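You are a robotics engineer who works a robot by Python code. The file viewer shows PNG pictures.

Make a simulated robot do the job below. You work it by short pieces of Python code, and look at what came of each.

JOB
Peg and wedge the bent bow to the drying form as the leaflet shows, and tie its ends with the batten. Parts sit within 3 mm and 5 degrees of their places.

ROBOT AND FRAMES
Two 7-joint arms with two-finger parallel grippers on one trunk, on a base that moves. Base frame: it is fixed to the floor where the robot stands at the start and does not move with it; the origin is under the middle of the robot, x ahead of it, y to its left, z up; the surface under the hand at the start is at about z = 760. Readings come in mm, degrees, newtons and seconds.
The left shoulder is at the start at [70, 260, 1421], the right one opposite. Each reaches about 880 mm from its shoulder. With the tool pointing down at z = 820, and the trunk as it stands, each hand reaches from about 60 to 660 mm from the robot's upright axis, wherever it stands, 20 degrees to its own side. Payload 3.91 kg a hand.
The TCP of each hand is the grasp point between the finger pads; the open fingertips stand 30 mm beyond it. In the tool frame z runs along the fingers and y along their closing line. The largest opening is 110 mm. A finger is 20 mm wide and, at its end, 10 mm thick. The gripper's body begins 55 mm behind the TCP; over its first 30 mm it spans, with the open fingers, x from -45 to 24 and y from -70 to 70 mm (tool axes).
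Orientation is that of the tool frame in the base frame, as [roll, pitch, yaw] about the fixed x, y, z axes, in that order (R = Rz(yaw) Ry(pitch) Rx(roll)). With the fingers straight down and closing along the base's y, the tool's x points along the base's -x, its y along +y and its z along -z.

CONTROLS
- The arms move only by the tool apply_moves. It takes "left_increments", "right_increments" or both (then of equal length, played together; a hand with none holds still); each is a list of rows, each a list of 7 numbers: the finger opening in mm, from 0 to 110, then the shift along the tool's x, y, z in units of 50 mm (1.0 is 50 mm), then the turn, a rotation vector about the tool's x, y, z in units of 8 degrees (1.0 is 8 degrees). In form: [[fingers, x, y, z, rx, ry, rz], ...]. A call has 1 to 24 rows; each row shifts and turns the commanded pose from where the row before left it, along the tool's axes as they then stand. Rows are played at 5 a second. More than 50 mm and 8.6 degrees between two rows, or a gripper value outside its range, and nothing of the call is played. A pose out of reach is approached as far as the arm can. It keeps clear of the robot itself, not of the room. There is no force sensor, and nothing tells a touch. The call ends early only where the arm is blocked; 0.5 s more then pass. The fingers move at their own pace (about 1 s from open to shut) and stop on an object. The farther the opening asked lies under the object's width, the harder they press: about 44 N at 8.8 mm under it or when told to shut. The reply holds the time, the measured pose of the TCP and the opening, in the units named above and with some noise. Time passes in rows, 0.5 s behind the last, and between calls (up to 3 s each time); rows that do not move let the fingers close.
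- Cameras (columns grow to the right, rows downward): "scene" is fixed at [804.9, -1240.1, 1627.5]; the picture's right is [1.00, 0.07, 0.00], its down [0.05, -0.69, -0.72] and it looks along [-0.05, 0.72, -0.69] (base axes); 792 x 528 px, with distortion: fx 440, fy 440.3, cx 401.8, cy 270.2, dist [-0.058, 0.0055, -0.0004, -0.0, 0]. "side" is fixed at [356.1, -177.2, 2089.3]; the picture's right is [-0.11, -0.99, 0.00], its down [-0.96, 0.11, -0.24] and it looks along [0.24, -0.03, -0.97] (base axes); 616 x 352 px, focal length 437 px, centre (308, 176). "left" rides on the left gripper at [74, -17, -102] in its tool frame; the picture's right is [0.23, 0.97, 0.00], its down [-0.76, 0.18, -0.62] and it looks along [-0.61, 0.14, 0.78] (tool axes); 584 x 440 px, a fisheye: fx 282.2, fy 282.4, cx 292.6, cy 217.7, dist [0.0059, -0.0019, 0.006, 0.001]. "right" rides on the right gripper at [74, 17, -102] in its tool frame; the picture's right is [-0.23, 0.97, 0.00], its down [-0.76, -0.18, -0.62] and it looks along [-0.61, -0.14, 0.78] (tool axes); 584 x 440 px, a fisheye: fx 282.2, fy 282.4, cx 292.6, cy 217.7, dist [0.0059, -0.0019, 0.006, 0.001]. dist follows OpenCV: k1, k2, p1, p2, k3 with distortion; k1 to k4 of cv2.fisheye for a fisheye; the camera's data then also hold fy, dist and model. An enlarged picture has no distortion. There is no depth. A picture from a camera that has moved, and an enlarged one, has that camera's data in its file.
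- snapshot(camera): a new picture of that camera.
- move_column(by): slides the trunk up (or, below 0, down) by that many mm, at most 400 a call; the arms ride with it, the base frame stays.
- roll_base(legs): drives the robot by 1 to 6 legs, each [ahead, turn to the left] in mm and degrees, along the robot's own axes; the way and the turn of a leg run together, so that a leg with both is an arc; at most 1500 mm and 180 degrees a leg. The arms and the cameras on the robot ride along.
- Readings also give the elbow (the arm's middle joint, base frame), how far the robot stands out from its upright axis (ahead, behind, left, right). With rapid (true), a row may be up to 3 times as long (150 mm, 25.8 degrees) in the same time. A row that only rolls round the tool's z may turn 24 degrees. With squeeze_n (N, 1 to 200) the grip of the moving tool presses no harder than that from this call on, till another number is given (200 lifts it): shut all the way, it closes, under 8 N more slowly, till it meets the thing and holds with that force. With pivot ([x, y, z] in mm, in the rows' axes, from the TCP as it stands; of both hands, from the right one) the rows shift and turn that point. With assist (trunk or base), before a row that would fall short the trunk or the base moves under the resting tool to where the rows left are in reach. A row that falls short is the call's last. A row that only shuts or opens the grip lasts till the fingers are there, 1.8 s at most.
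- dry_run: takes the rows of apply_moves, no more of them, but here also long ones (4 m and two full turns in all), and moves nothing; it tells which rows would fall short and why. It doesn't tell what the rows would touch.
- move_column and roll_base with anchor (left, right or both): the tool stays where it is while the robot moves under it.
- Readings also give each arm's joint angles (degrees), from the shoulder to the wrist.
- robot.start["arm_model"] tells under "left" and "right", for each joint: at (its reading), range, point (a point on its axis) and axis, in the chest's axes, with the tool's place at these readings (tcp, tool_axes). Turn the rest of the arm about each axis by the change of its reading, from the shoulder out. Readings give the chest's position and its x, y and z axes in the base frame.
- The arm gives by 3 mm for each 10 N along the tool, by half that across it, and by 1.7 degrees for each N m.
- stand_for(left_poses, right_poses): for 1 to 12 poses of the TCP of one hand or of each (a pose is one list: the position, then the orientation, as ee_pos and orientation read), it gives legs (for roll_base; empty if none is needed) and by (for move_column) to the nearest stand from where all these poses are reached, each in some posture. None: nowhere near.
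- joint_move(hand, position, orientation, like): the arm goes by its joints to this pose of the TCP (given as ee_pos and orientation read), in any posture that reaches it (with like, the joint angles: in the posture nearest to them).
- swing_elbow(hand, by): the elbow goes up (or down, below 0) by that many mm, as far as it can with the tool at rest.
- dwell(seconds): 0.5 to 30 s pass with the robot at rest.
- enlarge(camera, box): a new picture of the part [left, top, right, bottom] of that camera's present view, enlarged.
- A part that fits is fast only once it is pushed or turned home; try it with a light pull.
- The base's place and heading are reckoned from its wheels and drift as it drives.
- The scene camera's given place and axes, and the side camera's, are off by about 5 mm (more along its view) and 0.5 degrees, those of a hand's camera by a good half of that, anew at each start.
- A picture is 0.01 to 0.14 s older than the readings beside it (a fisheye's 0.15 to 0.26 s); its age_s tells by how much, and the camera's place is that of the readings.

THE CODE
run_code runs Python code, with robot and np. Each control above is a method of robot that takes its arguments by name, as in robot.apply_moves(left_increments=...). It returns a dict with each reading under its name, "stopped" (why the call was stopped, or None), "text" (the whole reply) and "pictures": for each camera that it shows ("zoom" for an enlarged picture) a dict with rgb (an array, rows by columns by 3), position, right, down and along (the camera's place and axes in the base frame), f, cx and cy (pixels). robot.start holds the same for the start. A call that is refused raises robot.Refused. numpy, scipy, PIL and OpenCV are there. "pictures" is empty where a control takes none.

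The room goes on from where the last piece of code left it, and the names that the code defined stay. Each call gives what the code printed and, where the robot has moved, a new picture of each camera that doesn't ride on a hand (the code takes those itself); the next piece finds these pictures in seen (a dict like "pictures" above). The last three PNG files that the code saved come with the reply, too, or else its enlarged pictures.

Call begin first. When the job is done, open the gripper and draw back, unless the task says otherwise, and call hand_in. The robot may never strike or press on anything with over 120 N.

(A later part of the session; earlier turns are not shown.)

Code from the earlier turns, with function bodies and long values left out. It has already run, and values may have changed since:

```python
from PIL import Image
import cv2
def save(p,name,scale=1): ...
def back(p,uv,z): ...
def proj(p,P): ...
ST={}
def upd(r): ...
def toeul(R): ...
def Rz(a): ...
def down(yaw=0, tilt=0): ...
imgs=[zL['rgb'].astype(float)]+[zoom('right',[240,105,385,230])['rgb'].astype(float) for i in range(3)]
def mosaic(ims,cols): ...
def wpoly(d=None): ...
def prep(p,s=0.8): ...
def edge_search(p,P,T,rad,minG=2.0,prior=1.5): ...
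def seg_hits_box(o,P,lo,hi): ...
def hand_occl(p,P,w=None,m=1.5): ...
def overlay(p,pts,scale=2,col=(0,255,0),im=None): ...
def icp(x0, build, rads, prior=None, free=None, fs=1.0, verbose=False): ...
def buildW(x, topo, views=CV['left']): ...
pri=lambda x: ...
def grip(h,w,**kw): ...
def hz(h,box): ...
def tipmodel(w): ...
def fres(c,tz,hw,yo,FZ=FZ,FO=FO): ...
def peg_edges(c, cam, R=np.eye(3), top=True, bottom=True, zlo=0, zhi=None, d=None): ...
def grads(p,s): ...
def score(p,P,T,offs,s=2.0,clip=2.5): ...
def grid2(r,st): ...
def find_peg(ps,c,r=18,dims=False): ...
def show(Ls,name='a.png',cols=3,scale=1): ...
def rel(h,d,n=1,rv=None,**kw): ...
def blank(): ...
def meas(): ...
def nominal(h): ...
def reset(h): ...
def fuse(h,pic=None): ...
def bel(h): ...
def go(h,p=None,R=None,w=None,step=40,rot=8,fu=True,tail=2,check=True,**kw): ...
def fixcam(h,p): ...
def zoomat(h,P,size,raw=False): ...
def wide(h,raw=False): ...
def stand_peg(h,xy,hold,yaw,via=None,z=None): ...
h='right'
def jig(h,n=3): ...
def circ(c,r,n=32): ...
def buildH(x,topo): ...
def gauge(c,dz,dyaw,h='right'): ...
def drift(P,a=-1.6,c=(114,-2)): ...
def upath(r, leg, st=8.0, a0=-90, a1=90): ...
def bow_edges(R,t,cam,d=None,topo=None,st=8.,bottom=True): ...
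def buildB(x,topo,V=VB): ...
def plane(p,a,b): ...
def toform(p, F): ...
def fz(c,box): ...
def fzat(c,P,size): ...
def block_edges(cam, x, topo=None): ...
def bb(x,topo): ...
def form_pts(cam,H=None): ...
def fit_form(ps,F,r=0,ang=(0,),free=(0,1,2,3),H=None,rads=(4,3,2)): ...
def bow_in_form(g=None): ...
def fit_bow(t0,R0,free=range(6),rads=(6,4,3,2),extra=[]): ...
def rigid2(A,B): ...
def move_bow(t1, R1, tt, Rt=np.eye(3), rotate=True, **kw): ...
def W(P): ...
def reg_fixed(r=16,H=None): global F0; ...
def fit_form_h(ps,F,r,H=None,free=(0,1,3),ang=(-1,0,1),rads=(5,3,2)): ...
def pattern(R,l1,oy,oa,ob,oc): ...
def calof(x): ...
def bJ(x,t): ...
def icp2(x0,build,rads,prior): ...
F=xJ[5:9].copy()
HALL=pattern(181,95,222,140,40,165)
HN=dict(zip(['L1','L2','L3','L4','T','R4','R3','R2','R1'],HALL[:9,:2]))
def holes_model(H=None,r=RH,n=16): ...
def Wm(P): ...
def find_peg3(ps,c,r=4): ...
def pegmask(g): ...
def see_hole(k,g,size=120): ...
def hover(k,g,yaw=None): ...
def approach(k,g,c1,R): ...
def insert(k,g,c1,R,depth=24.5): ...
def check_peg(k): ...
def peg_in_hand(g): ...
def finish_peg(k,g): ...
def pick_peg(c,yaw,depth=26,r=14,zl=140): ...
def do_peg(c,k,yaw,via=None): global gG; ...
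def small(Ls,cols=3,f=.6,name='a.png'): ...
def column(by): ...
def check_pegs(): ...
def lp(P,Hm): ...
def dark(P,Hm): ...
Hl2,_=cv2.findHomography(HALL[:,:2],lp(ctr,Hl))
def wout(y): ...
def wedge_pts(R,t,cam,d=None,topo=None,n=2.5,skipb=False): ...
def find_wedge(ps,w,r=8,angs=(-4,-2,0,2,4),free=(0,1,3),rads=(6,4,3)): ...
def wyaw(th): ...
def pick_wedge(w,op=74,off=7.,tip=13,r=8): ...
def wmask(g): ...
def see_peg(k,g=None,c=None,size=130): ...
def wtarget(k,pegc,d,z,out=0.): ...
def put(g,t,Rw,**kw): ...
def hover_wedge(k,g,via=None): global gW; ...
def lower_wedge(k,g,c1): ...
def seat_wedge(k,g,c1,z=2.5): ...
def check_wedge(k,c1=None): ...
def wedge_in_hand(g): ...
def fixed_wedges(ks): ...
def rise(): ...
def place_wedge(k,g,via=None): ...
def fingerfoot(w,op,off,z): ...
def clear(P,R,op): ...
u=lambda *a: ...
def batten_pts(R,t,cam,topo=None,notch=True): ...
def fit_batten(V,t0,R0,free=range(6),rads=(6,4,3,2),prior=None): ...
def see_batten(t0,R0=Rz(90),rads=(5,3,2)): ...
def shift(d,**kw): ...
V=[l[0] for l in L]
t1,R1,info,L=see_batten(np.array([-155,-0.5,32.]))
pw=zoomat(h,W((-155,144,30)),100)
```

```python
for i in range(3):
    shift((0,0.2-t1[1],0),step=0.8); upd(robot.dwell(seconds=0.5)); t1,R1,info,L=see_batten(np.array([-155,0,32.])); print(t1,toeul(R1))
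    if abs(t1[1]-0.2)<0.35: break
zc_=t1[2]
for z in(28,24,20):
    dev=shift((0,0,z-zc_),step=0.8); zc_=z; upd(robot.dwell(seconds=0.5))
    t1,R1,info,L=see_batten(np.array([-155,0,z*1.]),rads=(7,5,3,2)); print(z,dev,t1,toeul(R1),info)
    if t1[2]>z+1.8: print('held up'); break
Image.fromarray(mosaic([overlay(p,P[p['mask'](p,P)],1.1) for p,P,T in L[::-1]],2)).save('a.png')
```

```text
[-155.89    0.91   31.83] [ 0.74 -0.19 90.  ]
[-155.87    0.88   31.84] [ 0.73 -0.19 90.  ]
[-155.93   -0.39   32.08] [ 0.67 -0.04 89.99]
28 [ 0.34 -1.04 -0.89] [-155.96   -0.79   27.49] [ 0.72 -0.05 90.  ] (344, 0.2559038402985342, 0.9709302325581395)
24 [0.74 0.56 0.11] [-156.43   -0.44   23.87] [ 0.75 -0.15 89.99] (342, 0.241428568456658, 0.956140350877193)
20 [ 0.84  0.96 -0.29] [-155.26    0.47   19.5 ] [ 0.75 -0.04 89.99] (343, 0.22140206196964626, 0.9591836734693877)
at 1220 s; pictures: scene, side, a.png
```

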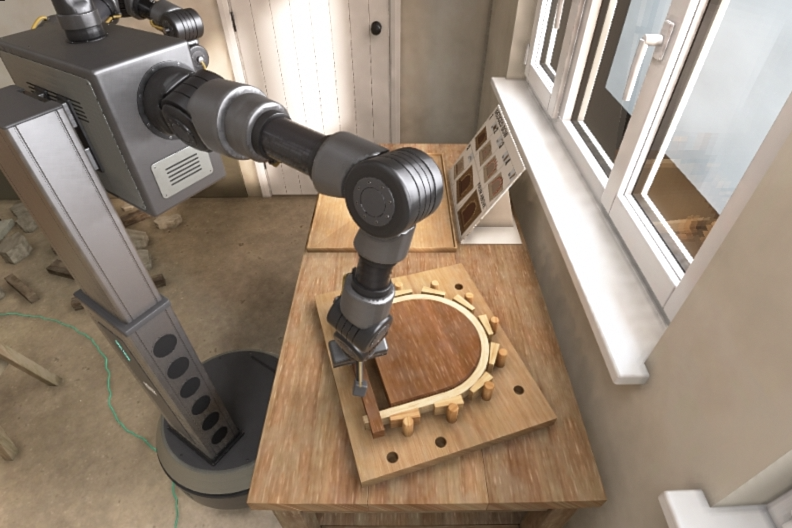

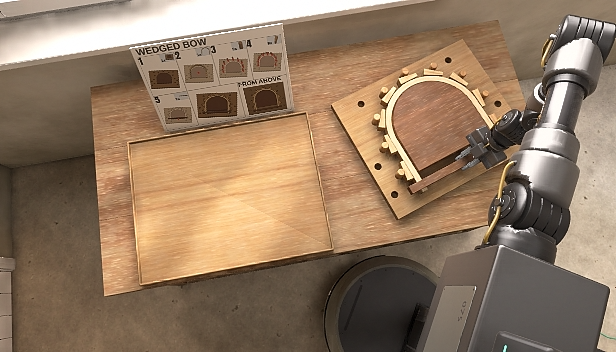

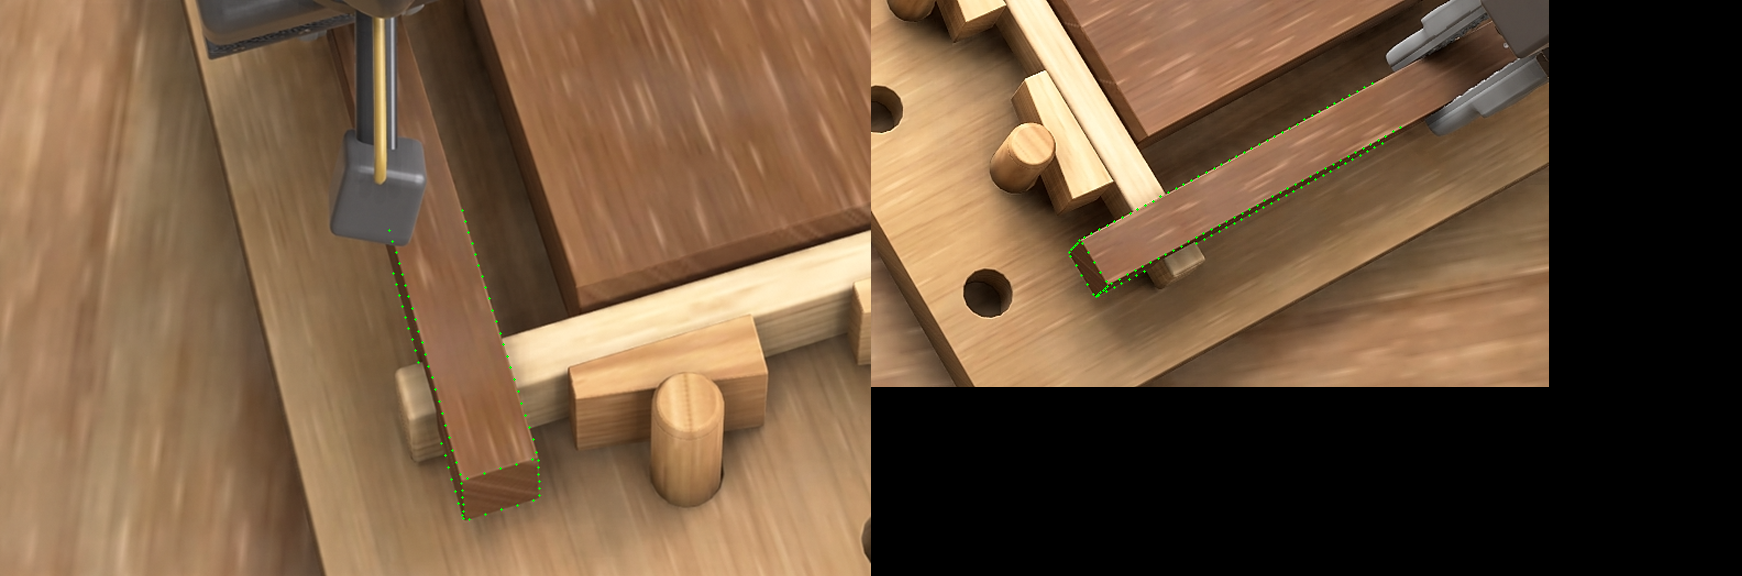

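```python
dev=shift((0,0,-3.5),step=0.7); upd(robot.dwell(seconds=0.5)); t1,R1,info,L=see_batten(np.array([-155,0,18.])); print(dev,t1,toeul(R1),info)
shift((0,0,1.5),step=0.8); grip(h,32); p0,R0=bel(h); go(h,p0-R0[:,2]*40,step=7,fu=False); go(h,p0-R0[:,2]*40+[0,0,70],step=20)
go(h,(680,-420,945),down(150)); go(h,(560,-170,945),down(170))
print(ST['right_joint angles'])
reg_fixed(2,HALL[9:]); fixed_wedges(list(HN)); t1,R1,info,L2=fit_bow(np.array([0,0,0.]),np.eye(3),rads=(3,2)); print('bow',t1,toeul(R1),info)
V=[fzat('side',(-155,120,30),103),fzat('side',(-155,-120,30),103),fzat('scene',(-155,110,30),132),fzat('scene',(-155,-110,30),140)]
t1,R1,info,L=fit_batten(V,np.array([-155,0,18.]),Rz(90),rads=(4,3,2)); print('batten',t1,toeul(R1),info); _=check_pegs()
save(fzat('scene',(0,0,20),270),'a.png',1.6)
```

```text
[-0.06 -0.44  2.51] [-156.06   -0.33   18.73] [ 0.81 -0.39 89.98] (342, 0.20231938250763315, 0.9678362573099415)
[85.0, 21.7, -108.5, 94.3, -70.1, -6.0, 52.0]
F0 [ 809.16 -624.72  781.5    21.63] -> [ 809.15 -624.72  781.5    21.63] (178, 0.17295541936666703, 0.9775280898876404)
L1 fixed: along 0.44 radial 0.62 z 0.30 turn 0.05 (160, 0.2057394121250556)
L2 fixed: along 0.43 radial 0.44 z 0.26 turn 0.12 (117, 0.1659288079641278)
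L3 fixed: along 0.66 radial 1.41 z -0.44 turn -0.11 (103, 0.11457290444206798)
L4 fixed: along 0.78 radial -0.20 z 0.96 turn 0.12 (107, 0.09015533510117661)
T fixed: along 0.25 radial -0.05 z 0.59 turn 0.19 (161, 0.4150934663902006)
R4 fixed: along 0.06 radial -0.01 z -0.29 turn 0.35 (164, 0.14913022601446996)
R3 fixed: along -0.05 radial 0.42 z 0.31 turn -0.38 (156, 0.16139842144720268)
R2 fixed: along 1.34 radial -0.03 z 0.53 turn 0.17 (159, 0.2212278655428136)
R1 fixed: along 0.39 radial -0.02 z 0.70 turn -0.16 (156, 0.1567090180912588)
bow [-1.07 -0.49 -0.11] [ 0.03 -0.08 -0.03] (559, 0.6154182870523468, 0.8658318425760286)
batten [-156.13   -1.11   18.18] [ 0.67  0.09 89.89] (706, 0.2743996312791863, 0.9022662889518414)
L1 [ 0.45 -0.08 -0.9 ] (70, 0.5259944962507206)
L2 [ 0.59  0.04 -1.28] (59, 0.4272881577225712)
L3 [ 0.38 -0.14 -0.86] (37, 0.18738824242280716)
L4 [ 0.02 -0.16 -0.87] (87, 0.24608983347219582)
T [ 0.06 -0.3  -1.09] (89, 0.34715234029231046)
R4 [-0.16 -0.04 -1.06] (98, 0.4097645309931094)
R3 [ 0.1  -0.26 -0.75] (81, 0.45244815512977654)
R2 [-0.52  0.05 -0.72] (108, 0.47925440264393404)
R1 [-0.35 -0.39 -1.1 ] (71, 0.28806993046383944)
at 1231 s; pictures: scene, side, a.png
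```

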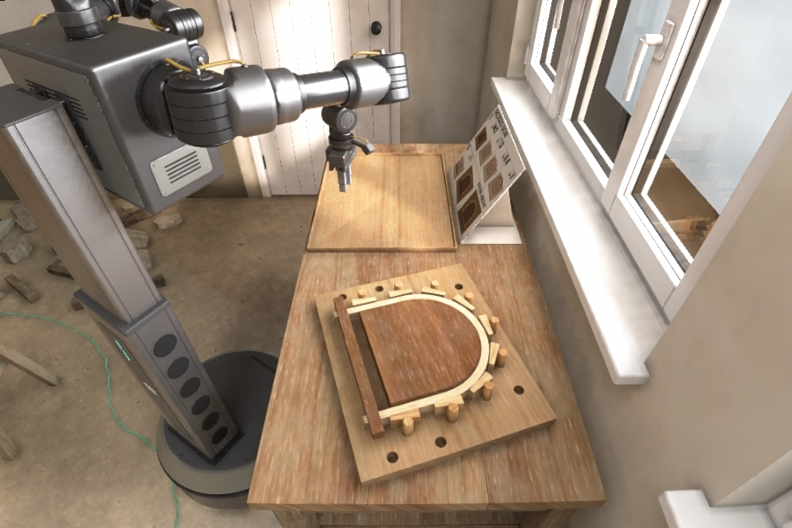

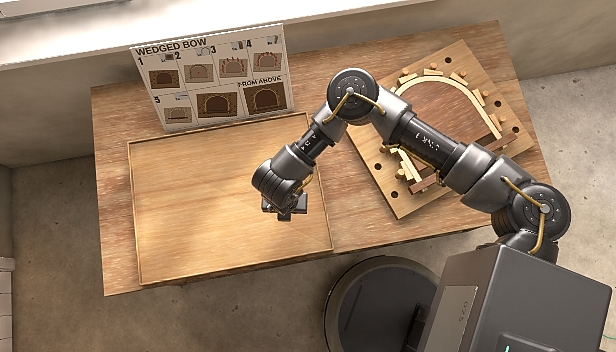

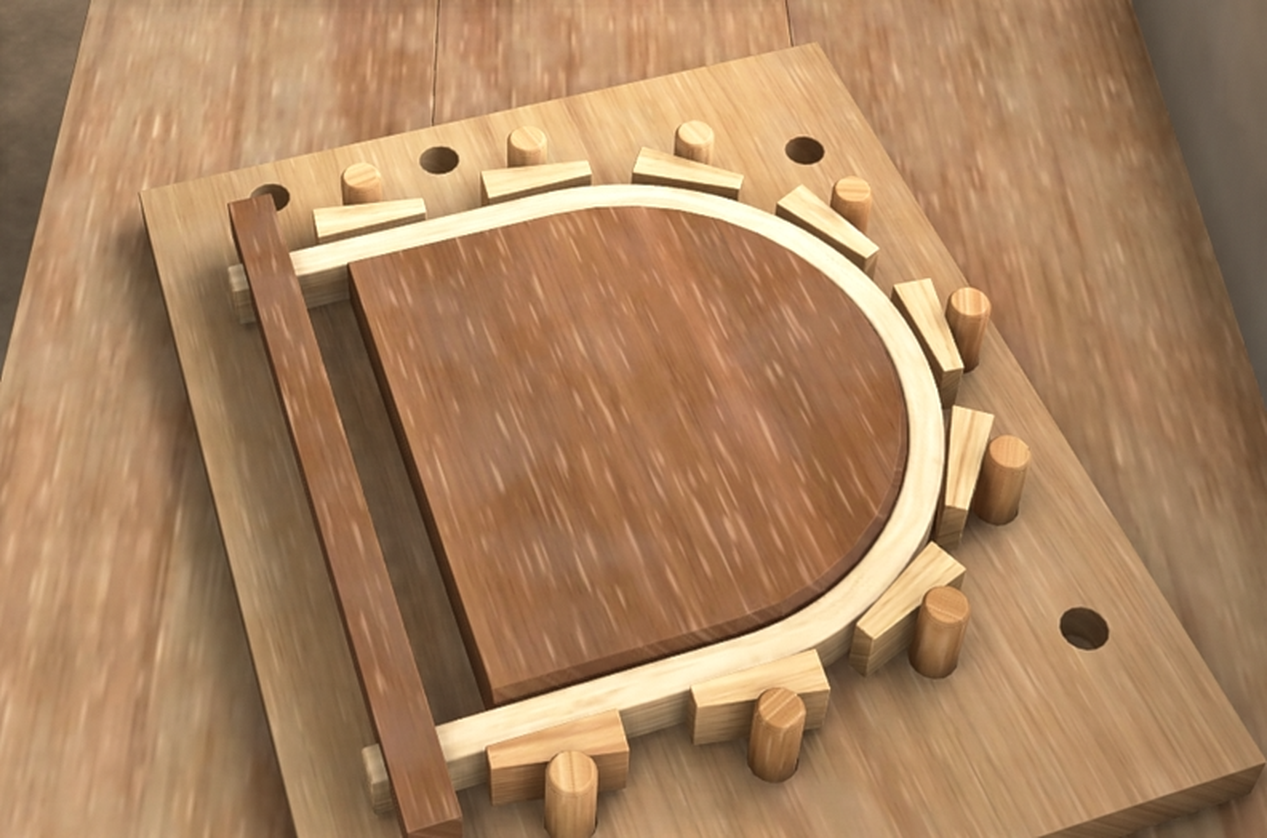

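```python
go(h,(700,-450,960),down(140)); go(h,(720,-800,975),down(110)); go(h,(640,-1000,985),down(90)); grip(h,110); grip('left',110); upd(robot.dwell(seconds=3))
reg_fixed(2,HALL[9:]); fixed_wedges(list(HN)); t1,R1,info,L2=fit_bow(np.array([0,0,0.]),np.eye(3),rads=(3,2)); print('bow',t1,toeul(R1),info)
V=[fzat('side',(-155,120,30),103),fzat('side',(-155,-120,30),103),fzat('scene',(-155,110,30),132),fzat('scene',(-155,-110,30),140)]
t1,R1,info,L=fit_batten(V,np.array([-155,0,18.]),Rz(90),rads=(4,3,2)); print('batten',t1,toeul(R1),info)
p=fzat('side',(0,0,20),310); Y,X=np.meshgrid(np.arange(260,-260,-.65),np.arange(220,-220,-.65)); u_=proj(p,np.c_[X.ravel(),Y.ravel(),np.full(X.size,33.)]).astype(np.float32)
top=cv2.remap(p['rgb'],u_[:,0].reshape(X.shape),u_[:,1].reshape(X.shape),cv2.INTER_CUBIC)
u_=lp(np.c_[X.ravel(),Y.ravel()],Hl2).astype(np.float32); lf=cv2.remap(np.clip((np.mean(imgs,0)-30)*1.8,0,255).astype(np.uint8),u_[:,0].reshape(X.shape),u_[:,1].reshape(X.shape),cv2.INTER_CUBIC)
Image.fromarray(np.hstack([top,lf])).save('a.png'); print(ST['right_ee_pos'],ST['left_ee_pos'])
```

```text
F0 [ 809.15 -624.72  781.5    21.63] -> [ 809.19 -624.71  781.5    21.63] (190, 0.16619902904487116, 1.0)
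L1 fixed: along 0.39 radial 0.61 z 0.30 turn 0.06 (160, 0.20238127125300104)
L2 fixed: along 0.28 radial 0.41 z 0.30 turn 0.04 (161, 0.21452609178808402)
L3 fixed: along 0.25 radial 0.45 z 0.56 turn -0.05 (162, 0.17951091718900686)
L4 fixed: along 0.65 radial -0.22 z 0.93 turn 0.11 (162, 0.13349350972488572)
T fixed: along 0.23 radial -0.08 z 0.57 turn 0.20 (161, 0.4125321723286475)
R4 fixed: along 0.04 radial -0.04 z -0.29 turn 0.36 (164, 0.1625872393290549)
R3 fixed: along -0.03 radial 0.39 z 0.31 turn -0.38 (156, 0.16211916027983453)
R2 fixed: along 1.36 radial -0.03 z 0.53 turn 0.16 (159, 0.21923520553646178)
R1 fixed: along 0.40 radial -0.02 z 0.72 turn -0.15 (155, 0.14993240149722292)
bow [-0.87 -0.25 -0.39] [0.01 0.02 0.07] (616, 0.5862418842954913, 0.8863636363636364)
batten [-154.41   -0.97   18.38] [-3.87  0.03 89.92] (796, 0.4685041317482911, 0.8881909547738693)
[642.0, -1001.4, 982.2] [143.9, -53.9, 1057.9]
at 1243 s; pictures: scene, side, a.png
```

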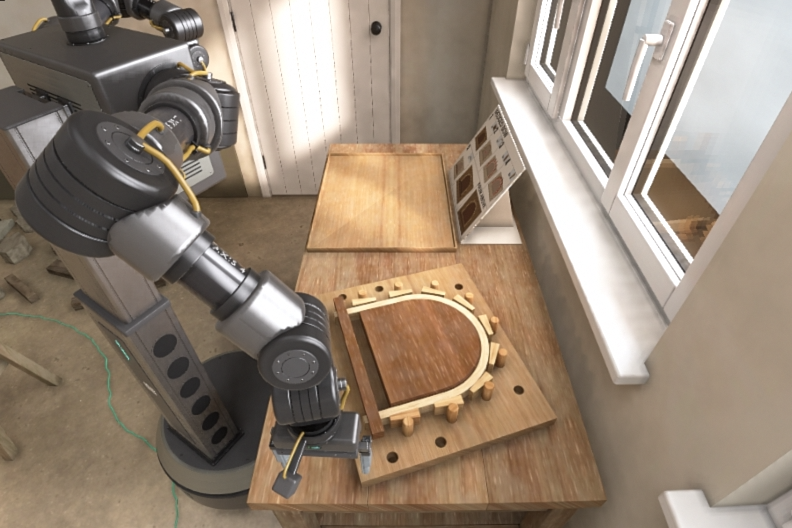

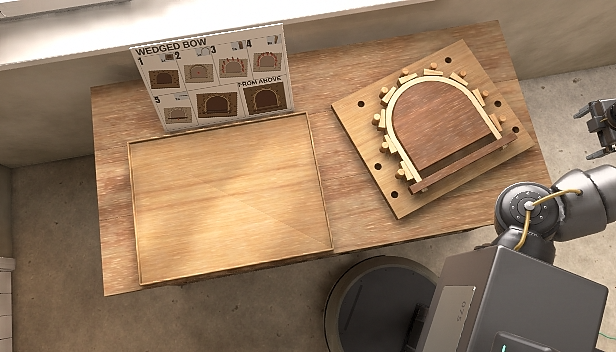

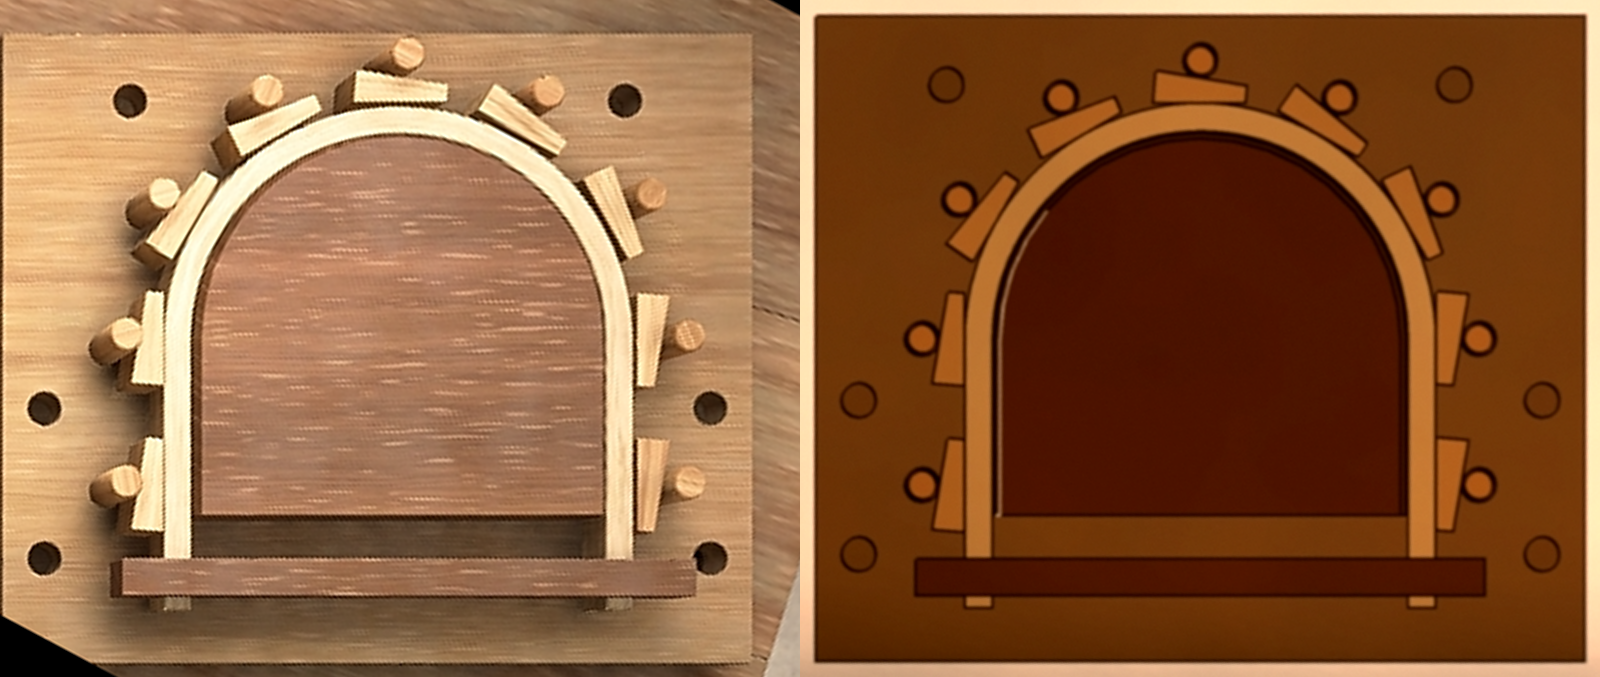

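```python
V=[fzat('side',(-155,160,30),80),fzat('scene',(-155,-160,30),100),fzat('scene',(-155,150,30),100)]
for p in V: p['mask']=lambda p,P:abs(P[:,1])>160
t1,R1,info,L=fit_batten(V,np.array([-156,-1,18.]),Rz(90),rads=(3,2,2)); print('batten',t1,toeul(R1),info)
Image.fromarray(mosaic([overlay(p,P[abs(P[:,1])>160],1.1) for p,P,T in (L[1],L[0])],2)).save('a.png')
```

```text
batten [-156.63   -1.17   18.24] [ 1.04  0.14 89.99] (263, 0.33282385342214404, 0.8669201520912547)
at 1243 s; pictures: a.png
```

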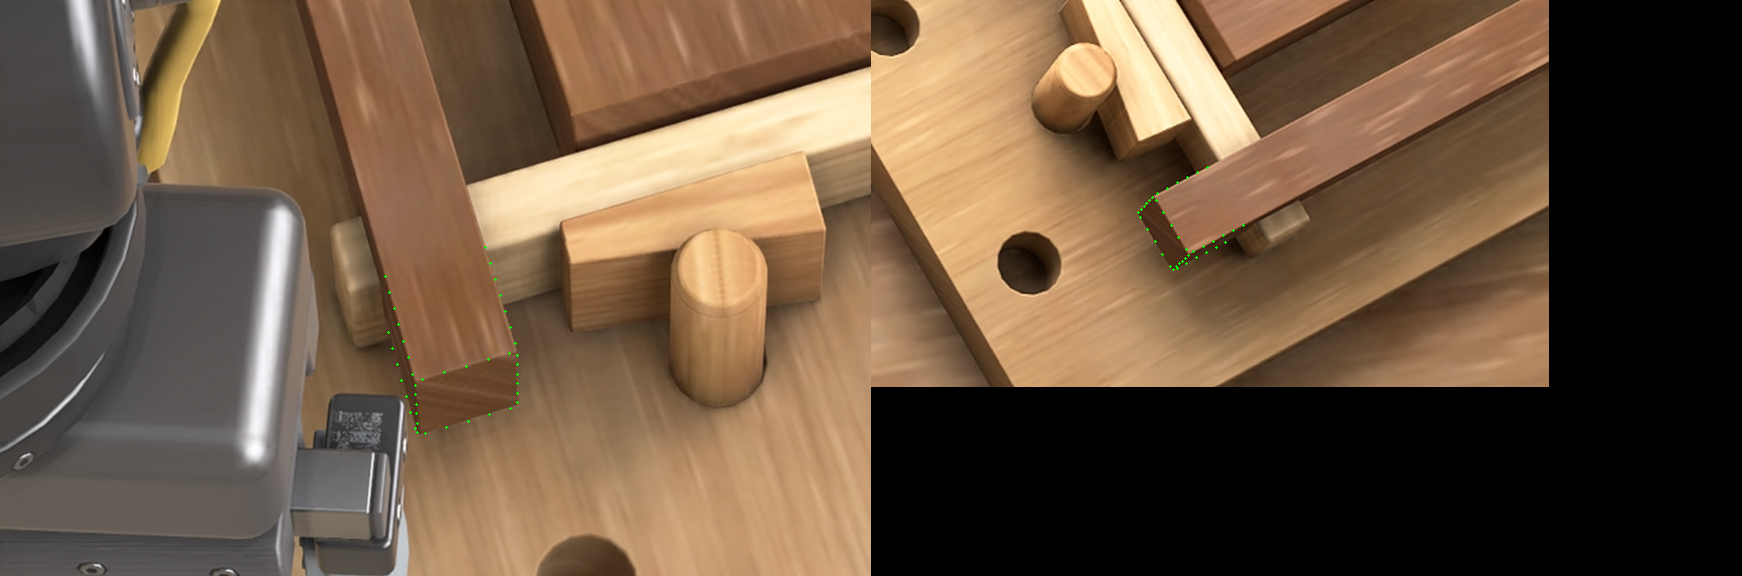

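Request:
hand_in()

```text
Handed in.
```

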